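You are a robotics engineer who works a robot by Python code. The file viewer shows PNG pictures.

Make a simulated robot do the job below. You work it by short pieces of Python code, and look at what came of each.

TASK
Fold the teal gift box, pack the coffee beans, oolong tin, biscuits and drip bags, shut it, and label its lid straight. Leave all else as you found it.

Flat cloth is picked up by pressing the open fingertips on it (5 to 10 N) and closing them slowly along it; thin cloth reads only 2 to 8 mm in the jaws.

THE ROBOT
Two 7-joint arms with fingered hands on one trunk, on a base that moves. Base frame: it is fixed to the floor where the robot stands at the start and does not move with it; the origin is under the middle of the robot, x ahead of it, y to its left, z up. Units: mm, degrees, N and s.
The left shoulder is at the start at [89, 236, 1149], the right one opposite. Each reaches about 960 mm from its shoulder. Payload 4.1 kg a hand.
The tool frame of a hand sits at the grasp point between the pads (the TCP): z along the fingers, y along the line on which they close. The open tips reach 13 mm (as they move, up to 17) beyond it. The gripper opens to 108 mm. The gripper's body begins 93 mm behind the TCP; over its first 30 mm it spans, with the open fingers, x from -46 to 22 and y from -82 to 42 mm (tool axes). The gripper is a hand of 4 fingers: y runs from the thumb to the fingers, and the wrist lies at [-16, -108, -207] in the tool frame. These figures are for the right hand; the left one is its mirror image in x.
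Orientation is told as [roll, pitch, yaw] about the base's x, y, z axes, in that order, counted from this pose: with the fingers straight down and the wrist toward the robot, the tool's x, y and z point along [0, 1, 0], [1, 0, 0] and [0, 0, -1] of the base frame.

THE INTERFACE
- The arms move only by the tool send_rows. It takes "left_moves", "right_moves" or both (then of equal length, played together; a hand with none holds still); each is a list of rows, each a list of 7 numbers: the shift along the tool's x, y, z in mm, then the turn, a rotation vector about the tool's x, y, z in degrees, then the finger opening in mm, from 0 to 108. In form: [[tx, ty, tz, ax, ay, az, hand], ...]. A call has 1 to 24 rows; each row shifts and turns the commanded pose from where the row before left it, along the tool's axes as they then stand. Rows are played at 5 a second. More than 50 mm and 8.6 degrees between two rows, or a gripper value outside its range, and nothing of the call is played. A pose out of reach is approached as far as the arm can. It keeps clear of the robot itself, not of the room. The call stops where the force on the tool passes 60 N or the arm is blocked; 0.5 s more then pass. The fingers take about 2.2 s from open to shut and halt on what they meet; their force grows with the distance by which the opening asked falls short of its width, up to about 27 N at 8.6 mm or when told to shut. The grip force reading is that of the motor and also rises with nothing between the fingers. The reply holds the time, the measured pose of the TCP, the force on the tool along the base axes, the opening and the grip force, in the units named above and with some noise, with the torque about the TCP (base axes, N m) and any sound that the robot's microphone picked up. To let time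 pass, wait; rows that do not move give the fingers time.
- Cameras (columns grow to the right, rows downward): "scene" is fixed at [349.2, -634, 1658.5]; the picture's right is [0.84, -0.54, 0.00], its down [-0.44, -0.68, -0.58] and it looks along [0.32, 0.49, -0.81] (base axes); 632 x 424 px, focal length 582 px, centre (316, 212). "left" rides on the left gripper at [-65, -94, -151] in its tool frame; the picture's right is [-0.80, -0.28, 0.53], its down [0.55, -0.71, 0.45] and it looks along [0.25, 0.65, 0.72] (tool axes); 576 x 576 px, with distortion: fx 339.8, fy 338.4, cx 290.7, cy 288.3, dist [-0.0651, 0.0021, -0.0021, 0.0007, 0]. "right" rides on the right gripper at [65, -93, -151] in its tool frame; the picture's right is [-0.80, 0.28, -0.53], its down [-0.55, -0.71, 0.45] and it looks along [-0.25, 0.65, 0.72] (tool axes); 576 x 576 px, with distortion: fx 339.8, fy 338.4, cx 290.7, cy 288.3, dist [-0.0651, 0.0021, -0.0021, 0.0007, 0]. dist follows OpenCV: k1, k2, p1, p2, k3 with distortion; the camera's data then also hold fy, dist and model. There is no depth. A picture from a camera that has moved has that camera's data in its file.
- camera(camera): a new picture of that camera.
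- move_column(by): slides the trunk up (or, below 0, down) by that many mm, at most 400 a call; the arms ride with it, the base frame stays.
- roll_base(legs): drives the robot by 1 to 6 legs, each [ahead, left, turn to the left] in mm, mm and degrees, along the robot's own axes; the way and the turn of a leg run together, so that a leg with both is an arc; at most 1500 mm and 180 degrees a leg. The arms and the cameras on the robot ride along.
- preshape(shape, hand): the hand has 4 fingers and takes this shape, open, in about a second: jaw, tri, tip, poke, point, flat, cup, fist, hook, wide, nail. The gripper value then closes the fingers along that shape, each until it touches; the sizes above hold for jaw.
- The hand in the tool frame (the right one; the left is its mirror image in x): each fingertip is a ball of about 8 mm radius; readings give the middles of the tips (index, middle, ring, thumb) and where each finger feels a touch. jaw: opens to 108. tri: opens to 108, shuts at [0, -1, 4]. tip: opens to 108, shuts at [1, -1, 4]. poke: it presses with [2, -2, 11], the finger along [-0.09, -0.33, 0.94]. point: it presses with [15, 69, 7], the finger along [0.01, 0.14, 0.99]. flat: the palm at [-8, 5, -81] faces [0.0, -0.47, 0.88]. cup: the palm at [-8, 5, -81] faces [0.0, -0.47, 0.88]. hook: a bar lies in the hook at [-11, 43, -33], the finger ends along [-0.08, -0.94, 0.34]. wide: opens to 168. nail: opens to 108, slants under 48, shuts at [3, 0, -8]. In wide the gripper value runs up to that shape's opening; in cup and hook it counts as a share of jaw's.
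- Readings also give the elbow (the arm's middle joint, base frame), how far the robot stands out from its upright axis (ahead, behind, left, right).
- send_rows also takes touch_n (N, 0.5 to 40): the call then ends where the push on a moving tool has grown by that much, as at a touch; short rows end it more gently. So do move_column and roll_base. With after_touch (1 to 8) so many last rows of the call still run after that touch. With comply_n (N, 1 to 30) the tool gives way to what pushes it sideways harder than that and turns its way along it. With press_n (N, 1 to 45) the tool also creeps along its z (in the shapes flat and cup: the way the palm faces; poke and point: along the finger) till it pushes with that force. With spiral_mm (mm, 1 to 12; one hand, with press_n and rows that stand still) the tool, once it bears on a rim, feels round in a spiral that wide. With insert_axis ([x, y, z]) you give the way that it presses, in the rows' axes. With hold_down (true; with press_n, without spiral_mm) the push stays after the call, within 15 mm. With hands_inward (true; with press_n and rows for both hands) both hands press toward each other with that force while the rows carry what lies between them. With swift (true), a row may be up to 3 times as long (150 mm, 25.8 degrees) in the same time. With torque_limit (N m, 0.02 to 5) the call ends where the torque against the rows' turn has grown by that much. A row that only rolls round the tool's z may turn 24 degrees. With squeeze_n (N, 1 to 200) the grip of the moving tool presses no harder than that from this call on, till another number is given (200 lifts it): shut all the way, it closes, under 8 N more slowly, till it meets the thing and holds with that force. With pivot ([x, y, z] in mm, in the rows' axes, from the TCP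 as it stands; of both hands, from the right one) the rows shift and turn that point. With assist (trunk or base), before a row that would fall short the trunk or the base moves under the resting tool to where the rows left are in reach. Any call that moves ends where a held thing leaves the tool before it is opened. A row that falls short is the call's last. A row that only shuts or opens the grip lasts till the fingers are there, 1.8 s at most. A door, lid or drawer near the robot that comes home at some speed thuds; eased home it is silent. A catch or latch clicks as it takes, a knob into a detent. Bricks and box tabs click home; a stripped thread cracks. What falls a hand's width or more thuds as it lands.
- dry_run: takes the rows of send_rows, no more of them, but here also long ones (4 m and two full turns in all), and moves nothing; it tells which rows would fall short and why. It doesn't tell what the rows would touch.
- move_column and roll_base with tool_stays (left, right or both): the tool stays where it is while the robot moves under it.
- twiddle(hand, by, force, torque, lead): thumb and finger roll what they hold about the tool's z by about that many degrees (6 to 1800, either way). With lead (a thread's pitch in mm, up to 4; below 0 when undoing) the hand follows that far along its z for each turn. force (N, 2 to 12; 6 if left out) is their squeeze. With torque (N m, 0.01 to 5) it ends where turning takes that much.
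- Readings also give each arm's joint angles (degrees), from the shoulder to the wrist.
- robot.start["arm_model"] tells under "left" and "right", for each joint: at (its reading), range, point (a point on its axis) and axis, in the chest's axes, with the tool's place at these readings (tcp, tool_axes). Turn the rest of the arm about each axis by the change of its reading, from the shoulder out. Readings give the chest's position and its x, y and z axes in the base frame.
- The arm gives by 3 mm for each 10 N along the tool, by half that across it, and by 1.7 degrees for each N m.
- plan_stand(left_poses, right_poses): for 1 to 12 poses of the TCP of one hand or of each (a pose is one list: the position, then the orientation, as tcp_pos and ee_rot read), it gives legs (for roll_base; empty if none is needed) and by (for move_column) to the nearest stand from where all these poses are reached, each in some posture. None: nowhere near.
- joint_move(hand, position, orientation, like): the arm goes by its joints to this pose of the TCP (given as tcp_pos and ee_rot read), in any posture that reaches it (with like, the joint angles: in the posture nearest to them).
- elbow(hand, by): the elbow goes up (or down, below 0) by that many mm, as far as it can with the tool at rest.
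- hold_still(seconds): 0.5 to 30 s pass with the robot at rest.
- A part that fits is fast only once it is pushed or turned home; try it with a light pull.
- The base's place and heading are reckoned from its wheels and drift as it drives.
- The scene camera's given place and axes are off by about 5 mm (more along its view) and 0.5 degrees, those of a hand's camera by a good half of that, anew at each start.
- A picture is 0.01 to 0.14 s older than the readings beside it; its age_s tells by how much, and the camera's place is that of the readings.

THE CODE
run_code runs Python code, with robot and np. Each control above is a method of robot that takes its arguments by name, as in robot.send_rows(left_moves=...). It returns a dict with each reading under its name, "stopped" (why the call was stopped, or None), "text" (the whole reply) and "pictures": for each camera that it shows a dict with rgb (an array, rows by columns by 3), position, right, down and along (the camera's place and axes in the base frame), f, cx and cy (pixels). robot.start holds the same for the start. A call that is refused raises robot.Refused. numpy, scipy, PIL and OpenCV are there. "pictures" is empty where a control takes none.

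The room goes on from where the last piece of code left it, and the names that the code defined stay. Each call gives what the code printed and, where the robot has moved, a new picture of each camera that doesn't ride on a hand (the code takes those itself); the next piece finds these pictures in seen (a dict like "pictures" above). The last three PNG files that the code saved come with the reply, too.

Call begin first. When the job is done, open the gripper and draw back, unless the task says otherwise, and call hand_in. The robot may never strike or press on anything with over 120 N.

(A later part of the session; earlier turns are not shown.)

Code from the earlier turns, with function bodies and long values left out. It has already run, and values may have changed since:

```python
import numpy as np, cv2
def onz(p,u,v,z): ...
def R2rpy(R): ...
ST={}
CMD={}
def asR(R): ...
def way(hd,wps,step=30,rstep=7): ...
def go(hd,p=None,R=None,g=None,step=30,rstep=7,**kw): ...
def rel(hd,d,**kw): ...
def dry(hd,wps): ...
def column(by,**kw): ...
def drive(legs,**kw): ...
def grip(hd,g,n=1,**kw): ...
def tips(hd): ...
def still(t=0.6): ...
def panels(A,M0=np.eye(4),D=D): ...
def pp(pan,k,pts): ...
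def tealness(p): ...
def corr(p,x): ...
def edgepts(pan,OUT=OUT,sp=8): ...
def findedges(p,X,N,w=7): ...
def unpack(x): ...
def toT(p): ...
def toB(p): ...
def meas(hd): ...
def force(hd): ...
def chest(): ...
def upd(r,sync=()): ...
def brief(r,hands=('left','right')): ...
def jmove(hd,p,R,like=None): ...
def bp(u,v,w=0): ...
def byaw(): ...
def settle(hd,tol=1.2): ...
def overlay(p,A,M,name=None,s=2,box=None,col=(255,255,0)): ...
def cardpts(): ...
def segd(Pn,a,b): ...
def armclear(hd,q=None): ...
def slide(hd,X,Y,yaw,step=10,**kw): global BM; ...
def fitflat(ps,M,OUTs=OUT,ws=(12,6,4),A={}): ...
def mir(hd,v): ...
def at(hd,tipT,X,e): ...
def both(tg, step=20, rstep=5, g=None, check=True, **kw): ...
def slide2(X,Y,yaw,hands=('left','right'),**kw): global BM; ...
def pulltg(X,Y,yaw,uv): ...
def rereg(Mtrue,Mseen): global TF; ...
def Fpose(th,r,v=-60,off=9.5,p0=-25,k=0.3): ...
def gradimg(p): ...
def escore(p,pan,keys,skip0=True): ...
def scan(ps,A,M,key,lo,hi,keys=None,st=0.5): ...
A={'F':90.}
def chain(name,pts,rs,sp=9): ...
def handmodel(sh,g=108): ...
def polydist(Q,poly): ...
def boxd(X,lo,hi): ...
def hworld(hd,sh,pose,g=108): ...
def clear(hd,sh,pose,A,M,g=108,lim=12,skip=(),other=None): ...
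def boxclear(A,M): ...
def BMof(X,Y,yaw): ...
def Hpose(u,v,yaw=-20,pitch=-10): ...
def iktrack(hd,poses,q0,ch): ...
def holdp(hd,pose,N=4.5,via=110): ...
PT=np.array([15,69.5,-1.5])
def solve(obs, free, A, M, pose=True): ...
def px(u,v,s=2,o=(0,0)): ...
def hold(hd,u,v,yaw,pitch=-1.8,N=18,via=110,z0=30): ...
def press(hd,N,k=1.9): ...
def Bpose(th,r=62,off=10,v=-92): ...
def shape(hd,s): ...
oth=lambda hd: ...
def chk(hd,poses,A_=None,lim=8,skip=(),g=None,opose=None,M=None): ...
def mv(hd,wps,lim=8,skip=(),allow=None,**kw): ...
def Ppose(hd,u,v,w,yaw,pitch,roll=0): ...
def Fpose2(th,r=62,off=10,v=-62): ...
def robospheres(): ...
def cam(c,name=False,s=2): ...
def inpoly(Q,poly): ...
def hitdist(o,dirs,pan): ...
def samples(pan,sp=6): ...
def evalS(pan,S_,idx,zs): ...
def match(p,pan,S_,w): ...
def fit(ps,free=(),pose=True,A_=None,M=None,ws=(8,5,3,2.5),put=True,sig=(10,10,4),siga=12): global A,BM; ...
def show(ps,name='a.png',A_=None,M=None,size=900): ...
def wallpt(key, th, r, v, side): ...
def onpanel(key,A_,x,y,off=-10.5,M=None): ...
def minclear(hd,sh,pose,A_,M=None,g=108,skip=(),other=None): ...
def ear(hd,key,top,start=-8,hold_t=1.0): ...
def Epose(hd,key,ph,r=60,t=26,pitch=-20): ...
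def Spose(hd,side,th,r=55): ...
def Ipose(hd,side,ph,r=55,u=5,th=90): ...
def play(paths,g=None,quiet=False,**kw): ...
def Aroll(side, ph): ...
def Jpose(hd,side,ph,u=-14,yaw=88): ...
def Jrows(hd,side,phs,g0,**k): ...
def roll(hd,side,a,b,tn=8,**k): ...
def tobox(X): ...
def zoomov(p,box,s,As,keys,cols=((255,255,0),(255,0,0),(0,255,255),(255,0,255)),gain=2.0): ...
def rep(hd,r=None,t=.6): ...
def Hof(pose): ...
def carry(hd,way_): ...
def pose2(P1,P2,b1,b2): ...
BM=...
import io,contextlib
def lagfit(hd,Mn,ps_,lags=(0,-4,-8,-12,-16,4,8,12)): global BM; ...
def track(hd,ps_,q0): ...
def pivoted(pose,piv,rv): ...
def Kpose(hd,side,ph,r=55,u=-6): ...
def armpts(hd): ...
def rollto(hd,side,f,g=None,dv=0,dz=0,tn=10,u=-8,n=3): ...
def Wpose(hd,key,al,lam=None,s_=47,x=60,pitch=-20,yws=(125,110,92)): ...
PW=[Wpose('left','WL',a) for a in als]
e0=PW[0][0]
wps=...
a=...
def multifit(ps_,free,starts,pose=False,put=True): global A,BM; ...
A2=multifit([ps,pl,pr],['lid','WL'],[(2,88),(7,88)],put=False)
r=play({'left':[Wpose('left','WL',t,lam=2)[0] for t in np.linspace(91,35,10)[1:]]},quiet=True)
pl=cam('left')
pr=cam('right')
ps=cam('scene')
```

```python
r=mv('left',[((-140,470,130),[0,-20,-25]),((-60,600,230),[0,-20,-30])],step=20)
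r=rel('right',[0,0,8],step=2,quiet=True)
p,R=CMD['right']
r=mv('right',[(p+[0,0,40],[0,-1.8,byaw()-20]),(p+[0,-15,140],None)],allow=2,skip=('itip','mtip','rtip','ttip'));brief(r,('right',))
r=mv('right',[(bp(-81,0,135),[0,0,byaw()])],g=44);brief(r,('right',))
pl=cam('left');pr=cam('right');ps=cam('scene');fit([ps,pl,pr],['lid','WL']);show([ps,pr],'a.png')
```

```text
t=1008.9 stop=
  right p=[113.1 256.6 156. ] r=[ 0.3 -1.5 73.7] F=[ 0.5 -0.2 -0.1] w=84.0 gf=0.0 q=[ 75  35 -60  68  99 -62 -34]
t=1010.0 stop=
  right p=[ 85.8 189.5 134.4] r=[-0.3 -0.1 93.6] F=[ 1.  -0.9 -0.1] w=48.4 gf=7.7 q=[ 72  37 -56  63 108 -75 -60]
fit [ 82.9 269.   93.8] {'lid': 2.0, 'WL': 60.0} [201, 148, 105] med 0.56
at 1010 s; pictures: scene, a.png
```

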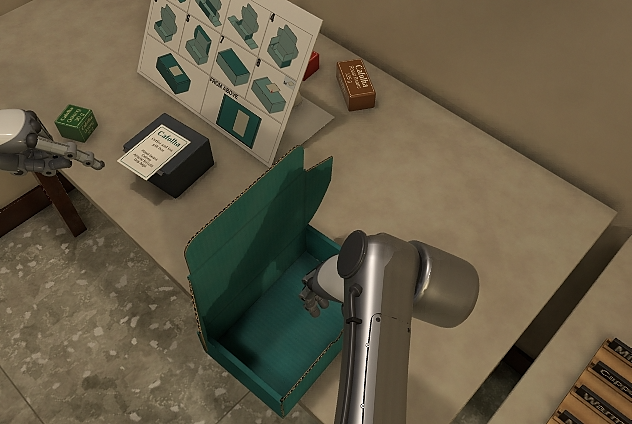

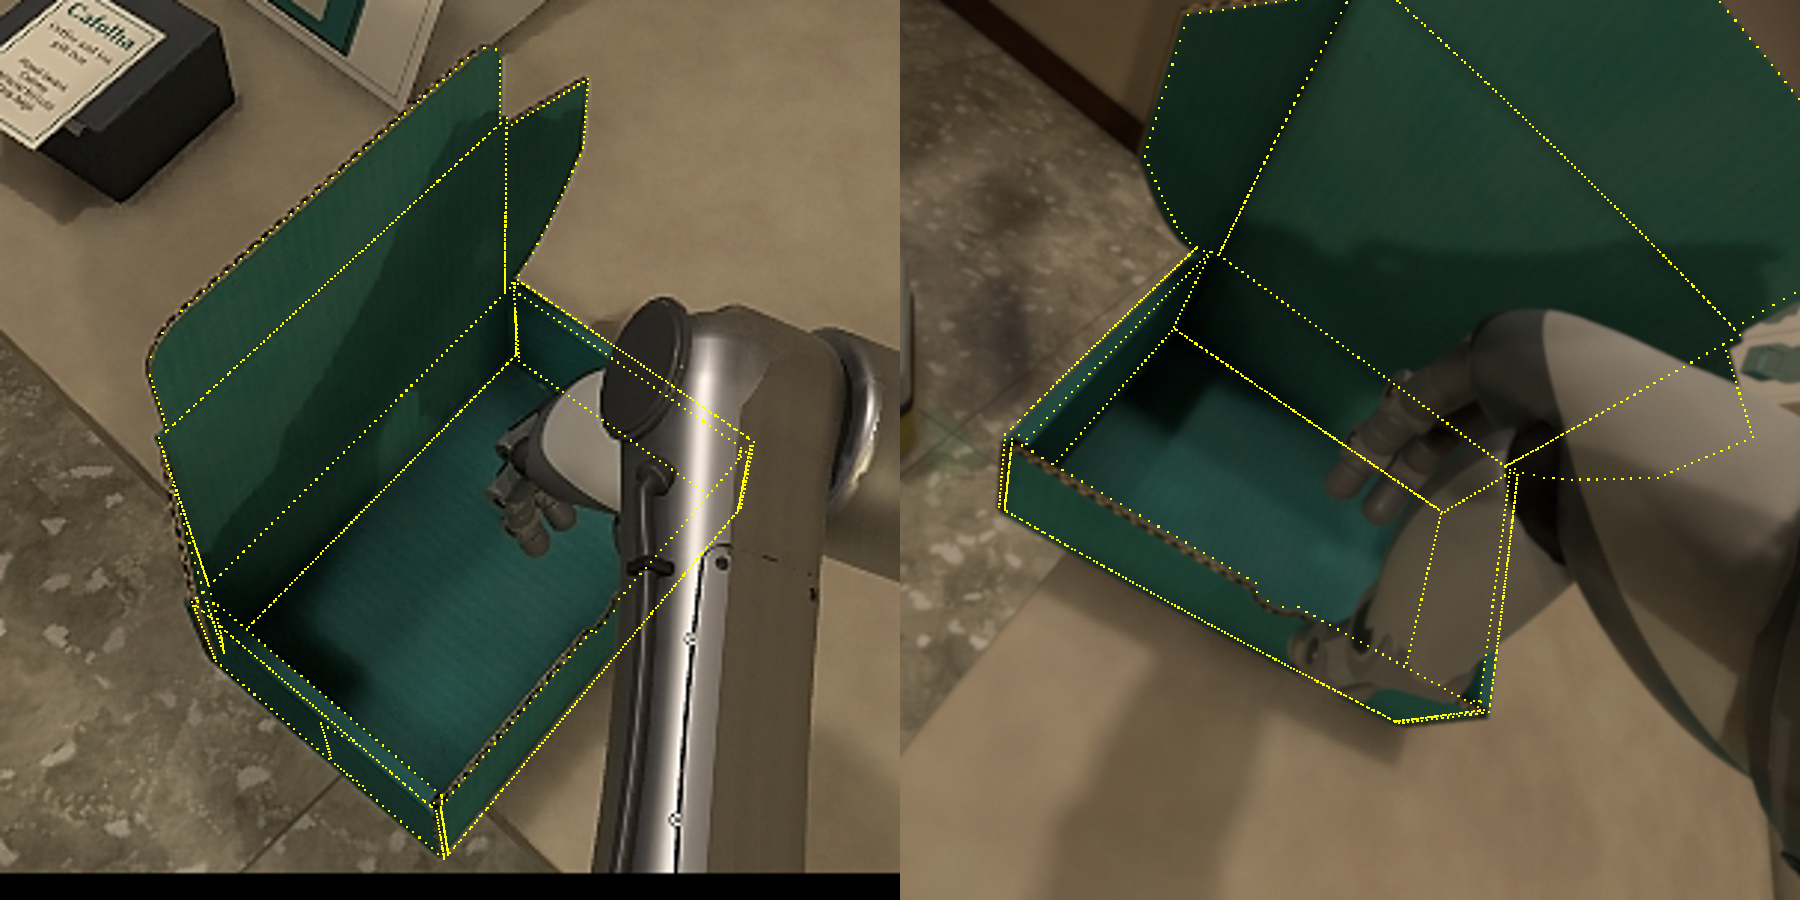

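```python
tg=bp(-81,8,26);Rg=[0,0,byaw()]
r=go('right',tg+[0,0,70],Rg,quiet=True);r=go('right',tg,step=5,touch_n=4,quiet=True)
r=grip('right',14,1);r=grip('right',0,3,squeeze_n=24);rep('right',r)
r=rel('right',[0,0,1.0],quiet=True)
W=[(115,262,80),(140,255,60),(160,250,40),(175,245,20),(190,245,0),(190,245,-5)]
print([boxclear(A,BMof(*w)) for w in W])
wp=carry('right',W);r=dry('right',wp)
if 'every row' in r['text']:
    r=play({'right':way('right',wp,12,3)},quiet=False)
    still(.5);pl=cam('left');pr=cam('right');ps=cam('scene');lagfit('right',BMof(*W[-1]),[ps,pl,pr],(0,4,8,12));show([ps,pl],'a.png')
```

```text
right grip 14 -> 15.5 0.0 [[8.1, 14.0, 3.9], [-10.0, 13.6, 4.0], [-27.2, 16.2, -0.7], [-0.1, -13.0, 1.7]]
right grip 0 -> 0.1 24.3 [[13.2, 2.8, 4.0], [-10.8, 5.6, 3.2], [-28.0, 5.5, 0.9], [1.0, -9.4, 3.3]]
F [-0.3  0.2  0. ] w 0.1 0.0 gf 23.7 [[2.7, 2.7, 4.2], [-7.6, 1.4, 3.2], [-25.5, -5.1, -0.9], [0.3, -1.1, 3.2]] tcp [-81.1  10.2  26.5] []
[{'tray': 267, 'disp': 255, 'cfoot': 219}, {'tray': 229, 'disp': 222, 'cfoot': 233}, {'tray': 209, 'disp': 212, 'cfoot': 195}, {'tray': 206, 'disp': 219, 'cfoot': 163}, {'tray': 219, 'disp': 228, 'cfoot': 168}, {'tray': 214, 'disp': 230, 'cfoot': 174}]
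every row is in reach
right fingertips at the last pose, as now bent (base frame): [[575.0, -275.0, 804.0], [576.0, -293.0, 804.0], [577.0, -311.0, 808.0], [563.0, -284.0, 805.0]]
t=1026.6 stop=
  right p=[106.7 259.3  25.4] r=[-0.2  0.2 -5.4] F=[ 0.3 -0.2  0.1] w=0.1 gf=24.3 q=[ 58  25 -65  79  28 -72  72]
  > right_touch: [[7.5, 2.3, 4.4], [-9.2, 0.1, 4.6], [-25.6, -1.9, -1.6], [1.0, -2.4, 3.0]]
lag (457, 0) [183.7 235.9] -11.41594505010091
at 1027 s; pictures: scene, a.png
```

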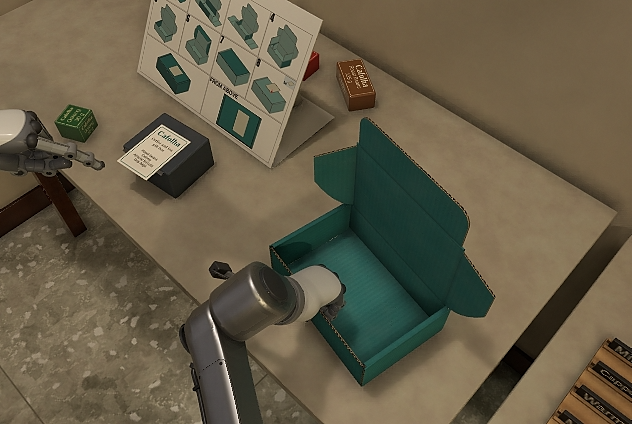

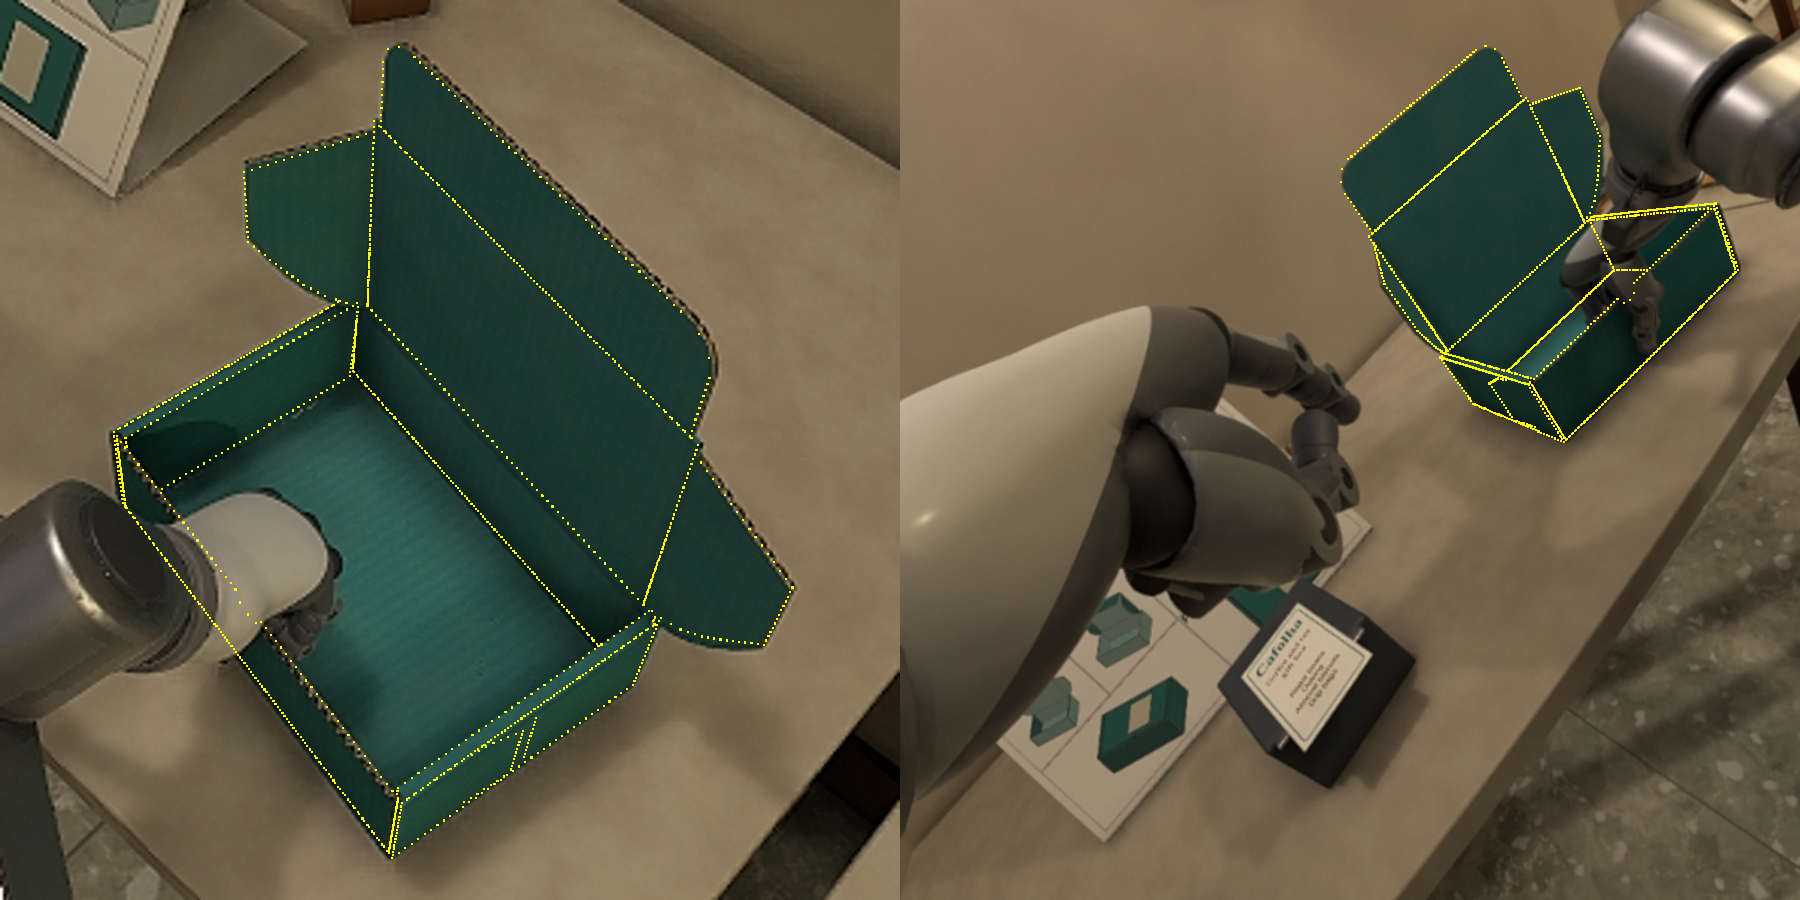

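```python
W=[(190,240,0)]
wp=carry('right',W);r=play({'right':way('right',wp,4,1.2)},quiet=True)
r=rel('right',[0,0,-1.5],quiet=True);r=grip('right',12,2);r=grip('right',40,2)
p,R=CMD['right'];BM=BMof(190,240,-2)
r=go('right',p+[0,0,110],quiet=True)
pl=cam('left');pr=cam('right');ps=cam('scene');lagfit('right',BMof(*W[-1]),[ps,pl,pr],(0,-4,-8));fit([ps,pl,pr],['lid','WL','B']);show([ps,pr],'a.png')
print(toT(ST['chest position']),ST['stands out'],ST['robot x, y, heading'])
for n,c in dict(beans=[(991,156),(947,50),(895,70),(935,174)],drip=[(916,220),(870,203),(845,276),(894,292)],bisc=[(952,368),(930,414),(832,368),(856,324)]).items(): print(n,np.array([toT([x,y,815]) for x,y in c])[:,:2].round().tolist())
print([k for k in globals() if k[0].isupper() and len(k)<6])
```

```text
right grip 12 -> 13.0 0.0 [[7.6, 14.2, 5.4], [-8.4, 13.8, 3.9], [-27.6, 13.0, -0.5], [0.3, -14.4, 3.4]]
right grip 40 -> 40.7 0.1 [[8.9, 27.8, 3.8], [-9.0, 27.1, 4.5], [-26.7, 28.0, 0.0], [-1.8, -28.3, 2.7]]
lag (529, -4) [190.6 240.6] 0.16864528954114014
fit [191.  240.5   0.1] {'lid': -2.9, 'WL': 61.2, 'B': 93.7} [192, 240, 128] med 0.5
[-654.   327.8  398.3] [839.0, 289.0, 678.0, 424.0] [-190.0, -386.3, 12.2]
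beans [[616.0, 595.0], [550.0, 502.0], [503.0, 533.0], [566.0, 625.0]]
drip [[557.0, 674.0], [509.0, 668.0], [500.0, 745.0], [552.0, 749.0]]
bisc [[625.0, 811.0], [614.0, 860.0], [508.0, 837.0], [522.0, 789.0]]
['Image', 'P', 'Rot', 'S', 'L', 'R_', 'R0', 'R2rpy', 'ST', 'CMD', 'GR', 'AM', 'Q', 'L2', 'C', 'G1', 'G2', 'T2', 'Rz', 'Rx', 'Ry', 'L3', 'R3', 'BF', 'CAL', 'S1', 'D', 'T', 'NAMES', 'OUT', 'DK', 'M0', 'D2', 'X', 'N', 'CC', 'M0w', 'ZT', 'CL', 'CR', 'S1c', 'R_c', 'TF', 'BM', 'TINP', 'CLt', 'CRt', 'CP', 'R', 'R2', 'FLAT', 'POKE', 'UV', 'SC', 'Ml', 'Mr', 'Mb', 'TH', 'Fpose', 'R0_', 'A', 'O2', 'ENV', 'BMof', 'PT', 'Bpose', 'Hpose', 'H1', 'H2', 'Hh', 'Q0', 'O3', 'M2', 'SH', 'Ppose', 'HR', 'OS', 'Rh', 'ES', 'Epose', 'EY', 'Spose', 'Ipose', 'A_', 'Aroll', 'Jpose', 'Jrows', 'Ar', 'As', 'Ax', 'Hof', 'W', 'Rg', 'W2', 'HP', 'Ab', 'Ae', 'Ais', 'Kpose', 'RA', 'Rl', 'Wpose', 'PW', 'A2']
at 1034 s; pictures: scene, a.png
```

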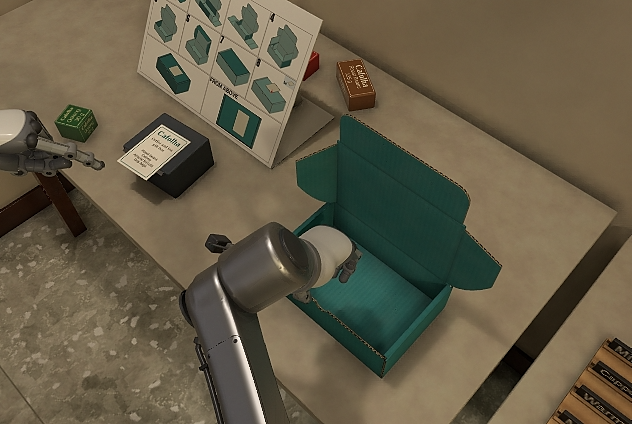

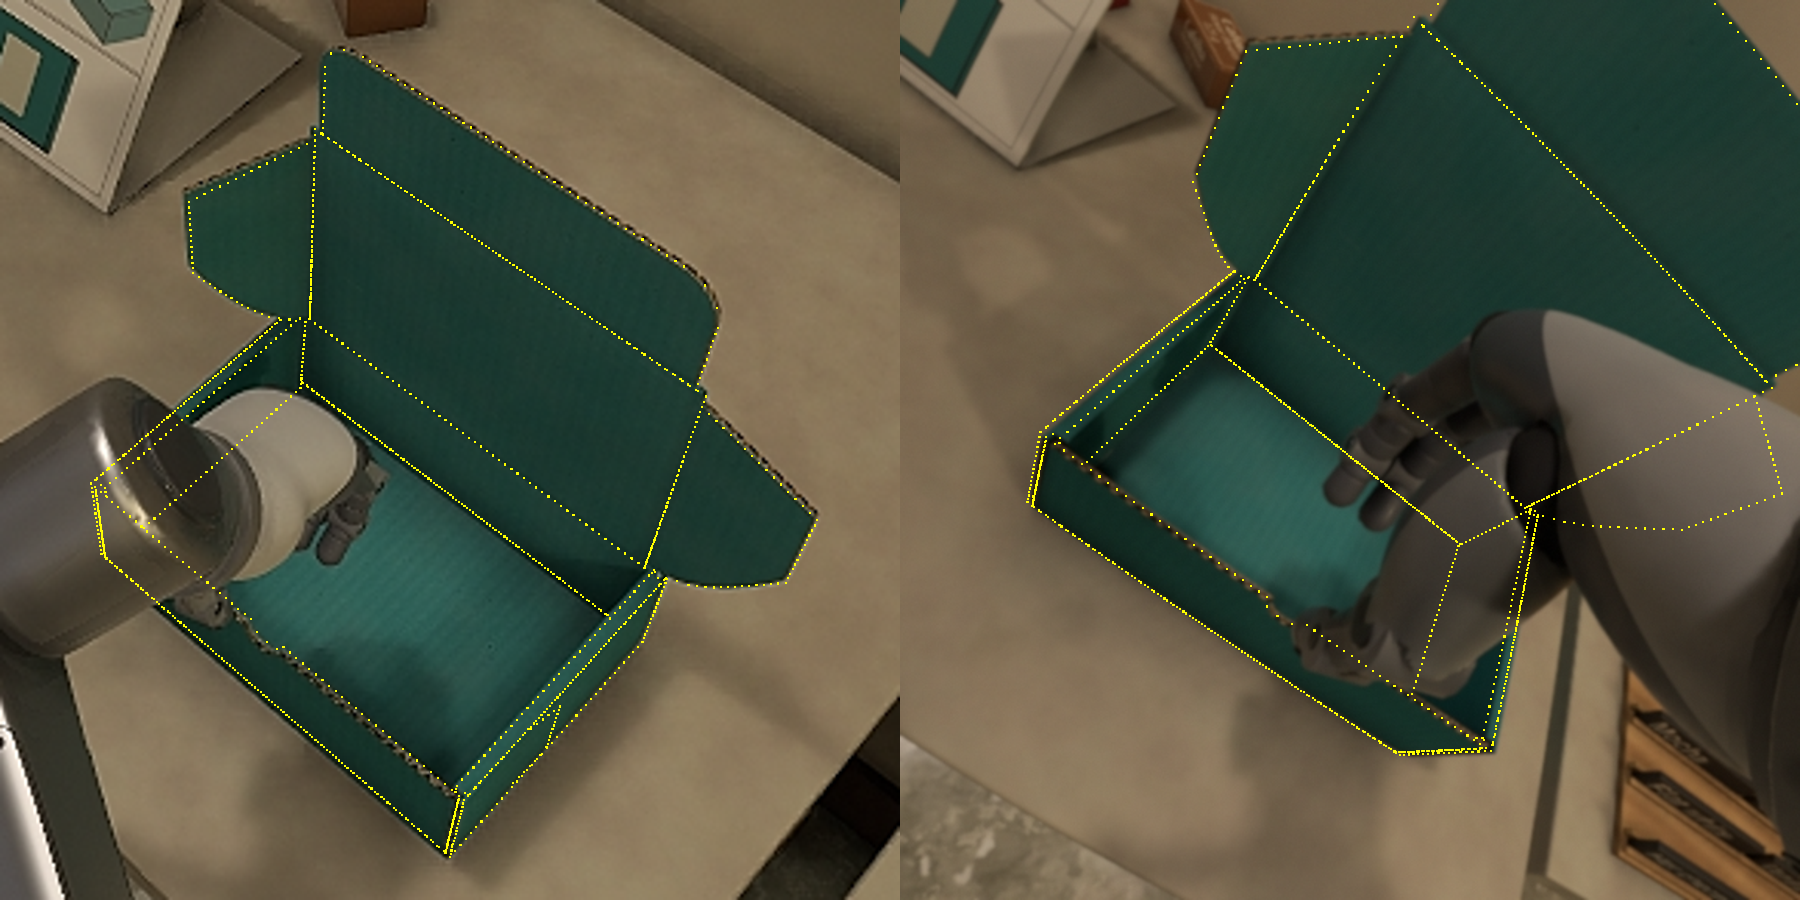

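```python
A.update(B=90.5,lid=1,WL=60)
r=mv('right',[((20,160,170),[0,-5,10]),((-120,60,170),[0,-15,20])]);r=shape('left','jaw')
column(60)
Mtrue=BM.copy()
r=drive([[215,-85,0]])
pl=cam('left');pr=cam('right');ps=cam('scene')
print('scene');_,Ms=fit([ps],[],put=False)
_,Ml_=fit([pl],[],put=False,ws=(14,10,6,3,2.5));_,Mr_=fit([pr],[],put=False,ws=(14,10,6,3,2.5));show([pl,pr],'a.png')
```

```text
left jaw [[-9.3, 61.3, 4.3], [9.4, 59.1, 5.1], [28.4, 52.4, 1.7], [6.9, -57.2, 3.1]] 104.5
t=1039.3 stop=
  left p=[-58.9 601.  288.8] r=[  0.2 -20.3 -30.1] F=[-0.5  0.1 -0.5] w=105.0 gf=0.1 q=[ 76  94 -98 129  13 -19  83]
  right p=[-124.5   60.6  232.8] r=[ -0.3 -15.   19.8] F=[-0.3  0.5  0.1] w=40.8 gf=0.1 q=[ 27  80 -45 142  24 -52  64]
t=1041.8 stop=
  left p=[151.8 513.9 289.5] r=[  0.2 -20.3 -30.1] F=[0.  1.1 0. ] w=105.0 gf=0.1 q=[ 76  94 -98 129  13 -19  83]
  right p=[ 87.  -26.8 232.4] r=[ -0.3 -15.   19.8] F=[-0.6 -0.1  0.2] w=40.8 gf=0.0 q=[ 27  80 -45 142  24 -52  64]
[34.9, -428.1, 12.3] [37.9, -427.7, 1240.9]
scene
fit [189.6 242.3   0.6] {} [234] med 0.26
fit [190.1 239.9  -0.1] {} [164] med 0.41
fit [188.4 238.7   0.4] {} [182] med 0.42
at 1042 s; pictures: scene, a.png
```

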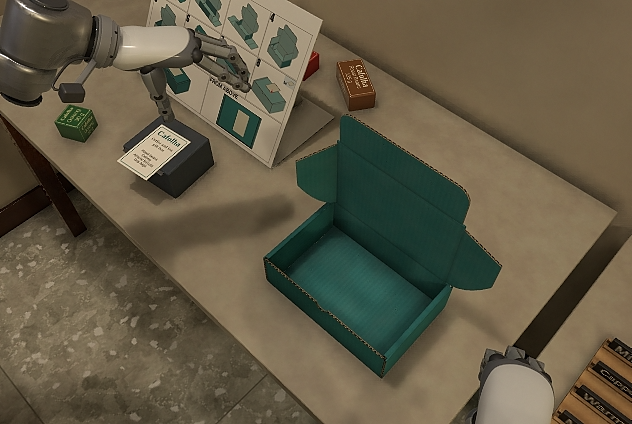

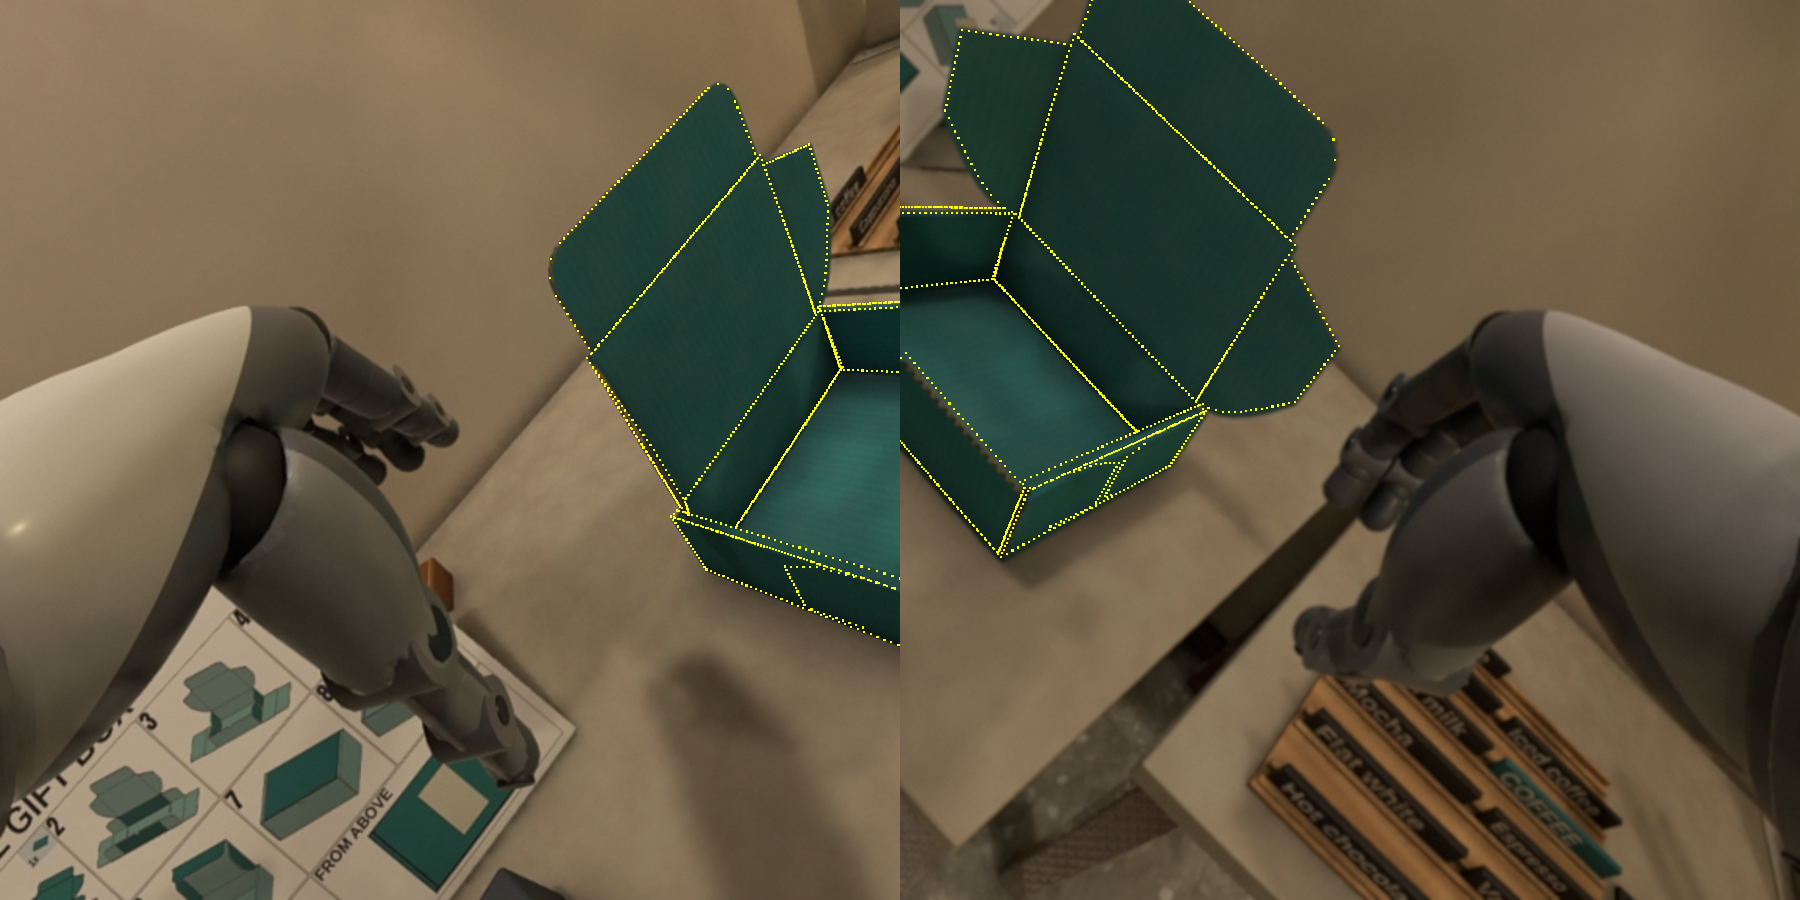

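```python
fit([ps,pl,pr],['lid','WL'])
Rh=asR([0,-1.8,byaw()-10]);HP=(bp(-5,25,13),Rh)
print(chk('left',way('left',[(bp(-40,60,200),Rh),(bp(-5,25,140),Rh),HP],10,4),g=85,lim=15))
r=mv('left',[(bp(-60,80,220),Rh),(bp(-5,25,140),Rh)],g=85);
r=hold('left',-5,25,-10,N=16)
r=shape('right','point')
yws=(112,102,90)
als=np.linspace(-15,90,15);PW=[Wpose('right','WR',a,yws=yws) for a in als]
print(chk('right',[p for p,_ in PW],[a for _,a in PW],lim=20));print([tobox(p[0]+p[1]@mir('right',PT))[0].round() for p,_ in PW[::2]])
e0=PW[0][0];wps=[((200,-60,150),[0,-20,60]),(e0[0]+[10,-45,0],e0[1]),e0]
print(chk('right',way('right',wps,10,4),lim=20));r=dry('right',wps+[p for p,_ in PW[1::2]])
```

```text
fit [189.1 240.    0.3] {'lid': 0.9, 'WL': 59.0} [238, 147, 181] med 0.5
{'lid': (12.0, 'm1', 31), 'base': (-0.0, 'ttip', 44), 'table': (1.0, 'ttip', 44)}
CLOSE, not moved left {'lid': (7.0, 'm1', 32)}
t=1050.0 stop=stopped in row 16 (left hand): the force on the tool changed by as muc
  left p=[185.7 265.4  13.9] r=[-0.3 -2.1 -9.3] F=[-0.5  0.6  1.2] w=102.3 gf=0.0 q=[  69   36 -104  102   20  -60  105]
  > left_touch: [-, -, -, [-5.6, -31.8, -63.8]]
t=1052.8 stop=
  left p=[186.3 263.9  11.4] r=[-0.1 -2.7 -9.6] F=[-3.  -0.4 16.9] w=102.1 gf=0.0 q=[  68   36 -104  101   19  -59  105]
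  > left_mean force: [-1.64, -0.79, 16.59]
  > left_touch: [-, [12.0, 64.9, 12.7], -, [4.3, -64.6, 9.1]]
  > right_mean force: [0.03, -0.16, 0.36]
right point [[15.4, 69.0, -1.0], [-11.6, -8.3, -58.9], [-26.7, -11.7, -61.4], [11.0, 36.1, -29.0]] 0.0
{'WR': (2.0, 'itip', 2)}
[array([ 101., -157.,  137.]), array([  89., -161.,  137.]), array([  71., -162.,  136.]), array([  53., -160.,  132.]), array([  42., -155.,  129.]), array([  34., -147.,  129.]), array([  30., -136.,  131.]), array([  30., -125.,  134.])]
{'WR': (14.0, 'itip', 35)}
right hand would fall short: row 2, 3, 4, 5, 6 (row 2: the arm is stretched; short by 57.0 mm and 20.0 degrees; another posture of the arm reaches the last pose; with assist the robot looks for a place from which the rows are in reach)
right fingertips at the last pose, as now bent (base frame): [[713.0, -405.0, 911.0], [762.0, -487.0, 942.0], [779.0, -488.0, 946.0], [728.0, -444.0, 927.0]]
at 1055 s; pictures: scene
```

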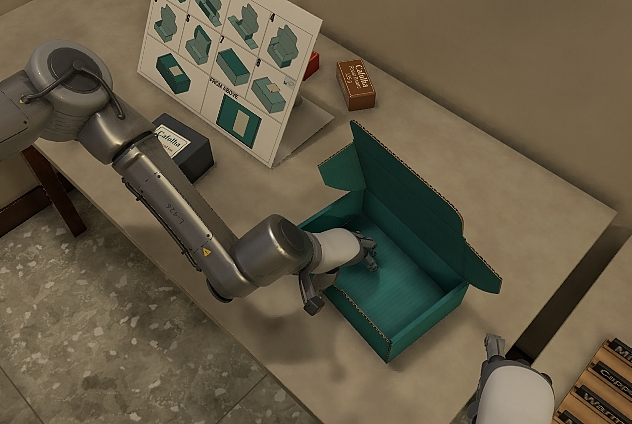

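```python
pl=cam('left');pr=cam('right');ps=cam('scene')
best=None
for dx,dy,dyw in((0,0,0),(10,-5,-8),(15,-10,-8),(15,-10,-12),(20,-10,-10),(10,-15,-10)):
    with contextlib.redirect_stdout(io.StringIO()): A2,M2=fit([ps,pr],['lid','WL'],M=BMof(189+dx,240+dy,dyw),put=False)
    pan=panels(A2,M2);S_=samples(pan);n=sum(0 if m is None else len(m[0]) for m in [match(p,pan,S_,2) for p in [ps,pr]])
    if best is None or n>best[0]: best=(n,A2,M2)
A,BM=best[1:];print(best[0],A,BM[:2,3],byaw());show([ps,pl,pr],'a.png');print(tobox(tips('left')))
```

```text
189 {'F': 90, 'B': 90.5, 'BR': 88.4181197660253, 'FR': 87.38724989769614, 'R': 90, 'Ri': 90, 'Rs': 90, 'lid': 5.601857079001908, 'FL': 87.5671457937516, 'BL': 89.2608815082171, 'L': 90, 'Ls': 90, 'Li': 90, 'WL': 76.92696933668364} [210.1 240.3] -10.4809829629607
[[ 33.7  10.2   9.8]
 [ 33.4  29.3  10. ]
 [ 33.8  47.8  14.6]
 [-84.9  25.    6.5]]
at 1057 s; pictures: a.png
```

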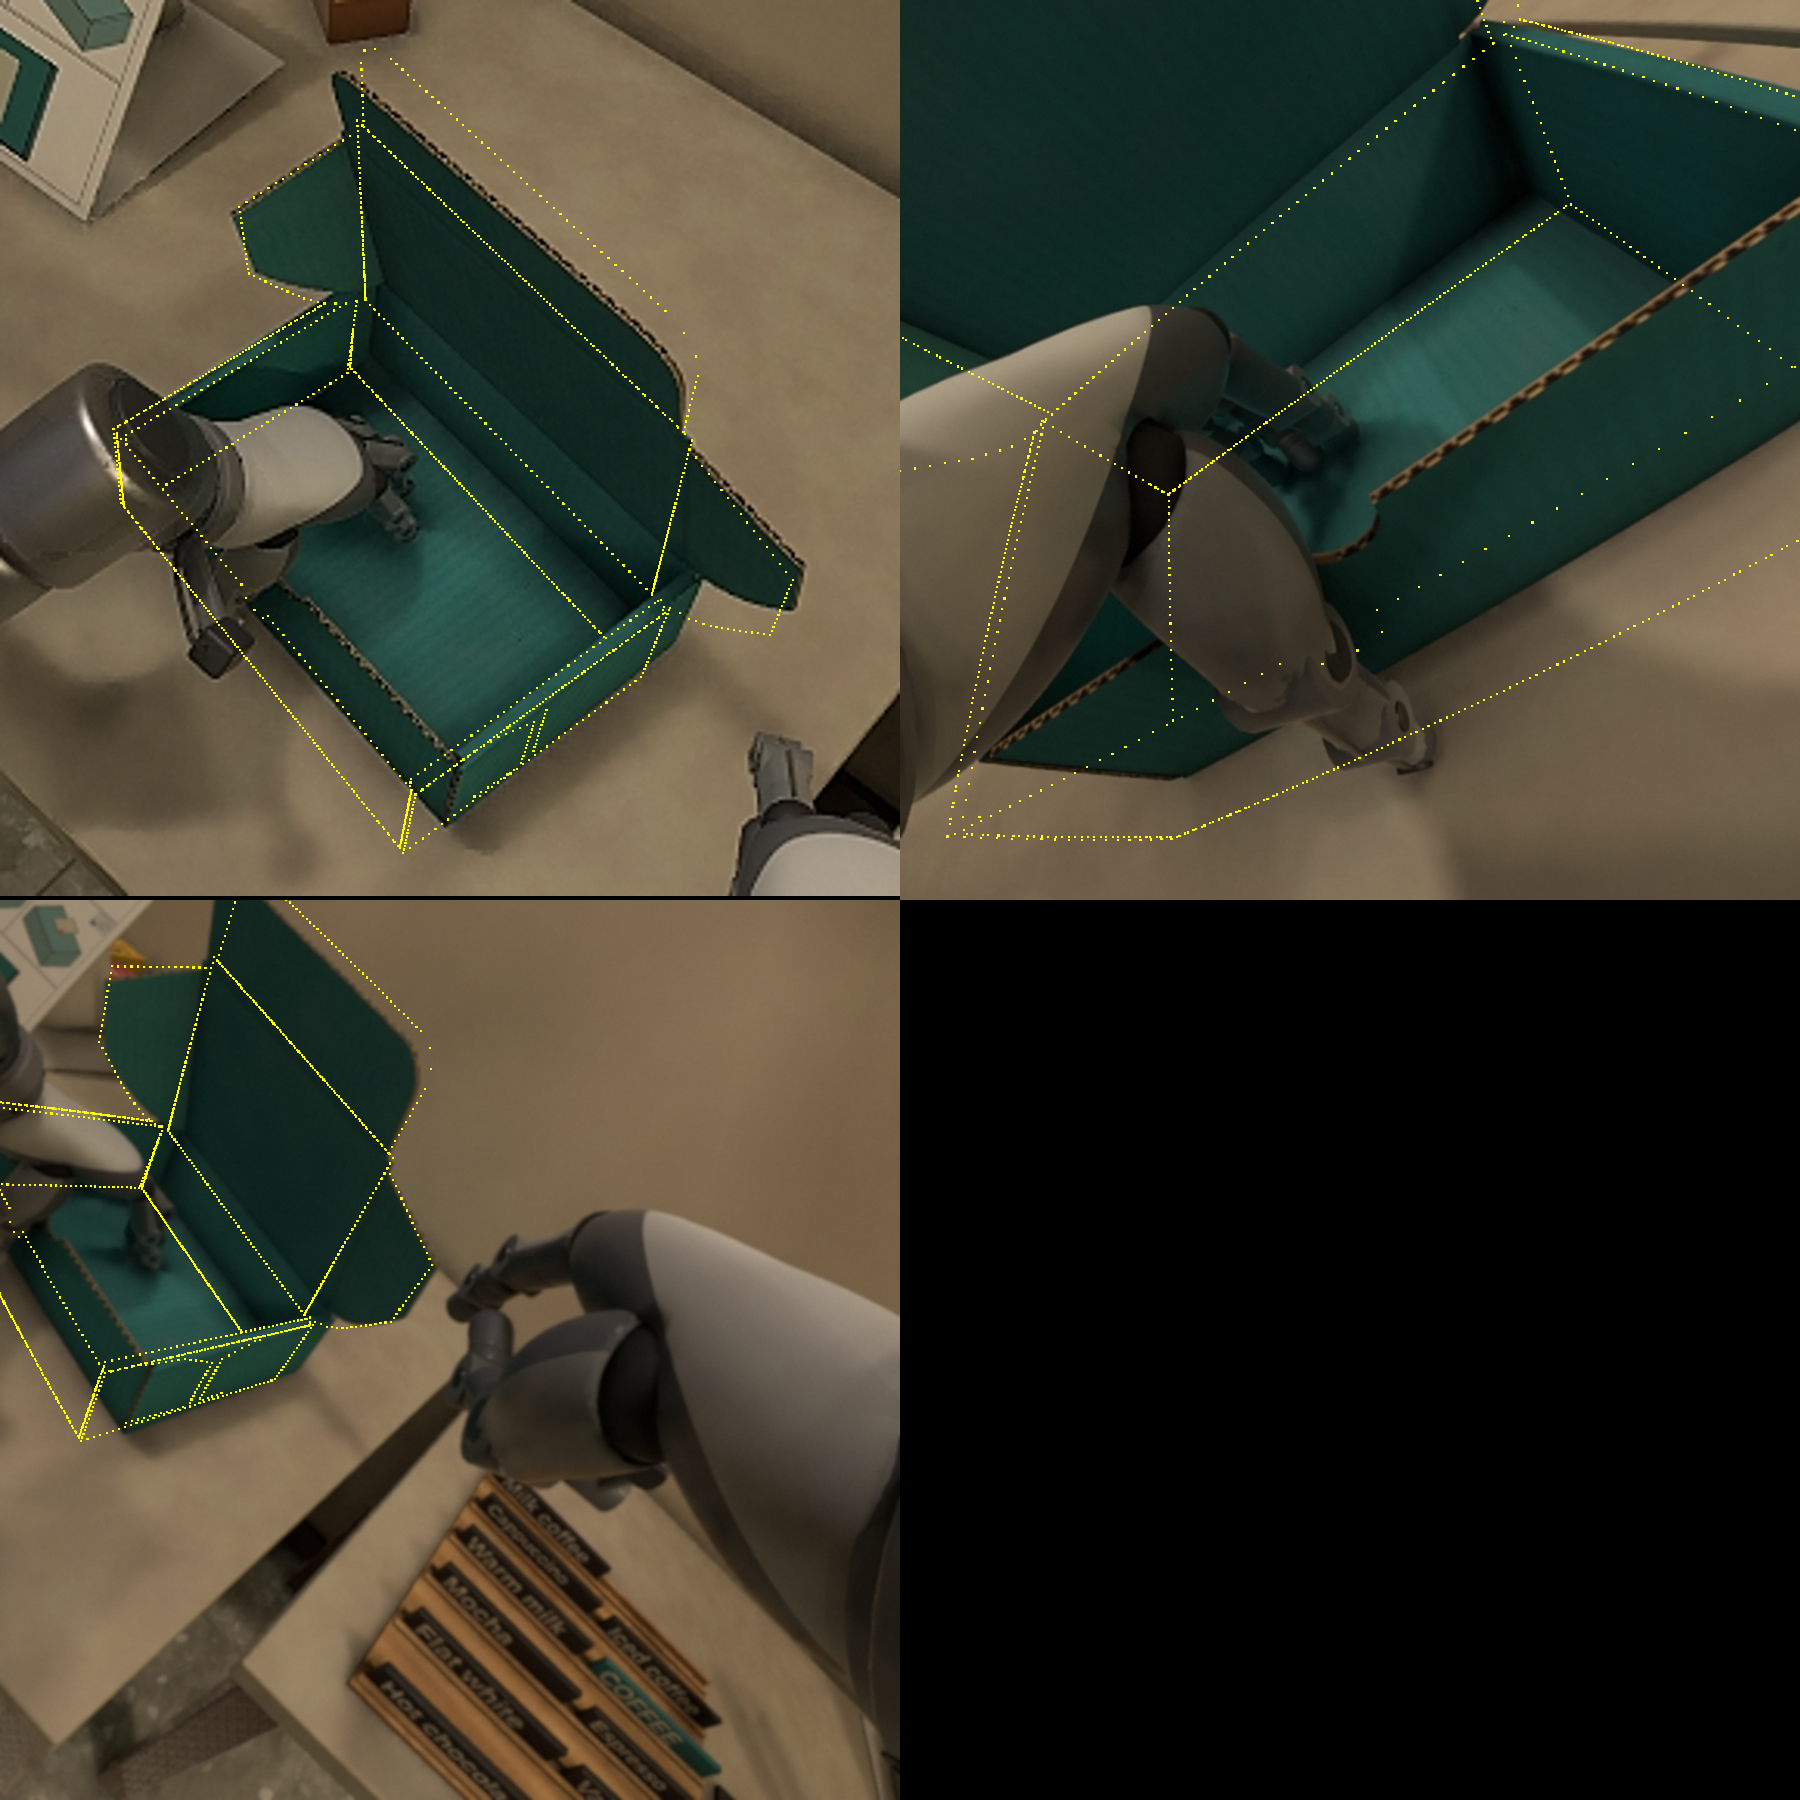

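```python
BM=pose2(onz(ps,388,362,1),onz(ps,467,283,77),(-81,-126),(81,-126));A.update(lid=12,WL=60)
multifit([ps,pl,pr],['lid','WL','F','B'],[(8,60,90,90),(14,60,90,90),(20,60,90,90),(14,60,97,90)],pose=True);print(byaw());show([ps,pl,pr],'a.png');print(tobox(tips('left')))
```

```text
[230.6 238. ] -7.8797697698185285 156.4445557496253 162.0
best 496 {'lid': 12.4, 'WL': 74.7, 'F': 88.4, 'B': 92.7} [233.5 236. ]
-8.670074782290525
[[  10.1    9.9    9.8]
 [  10.4   29.    10. ]
 [  11.5   47.4   14.6]
 [-107.9   28.4    6.5]]
at 1057 s; pictures: a.png
```

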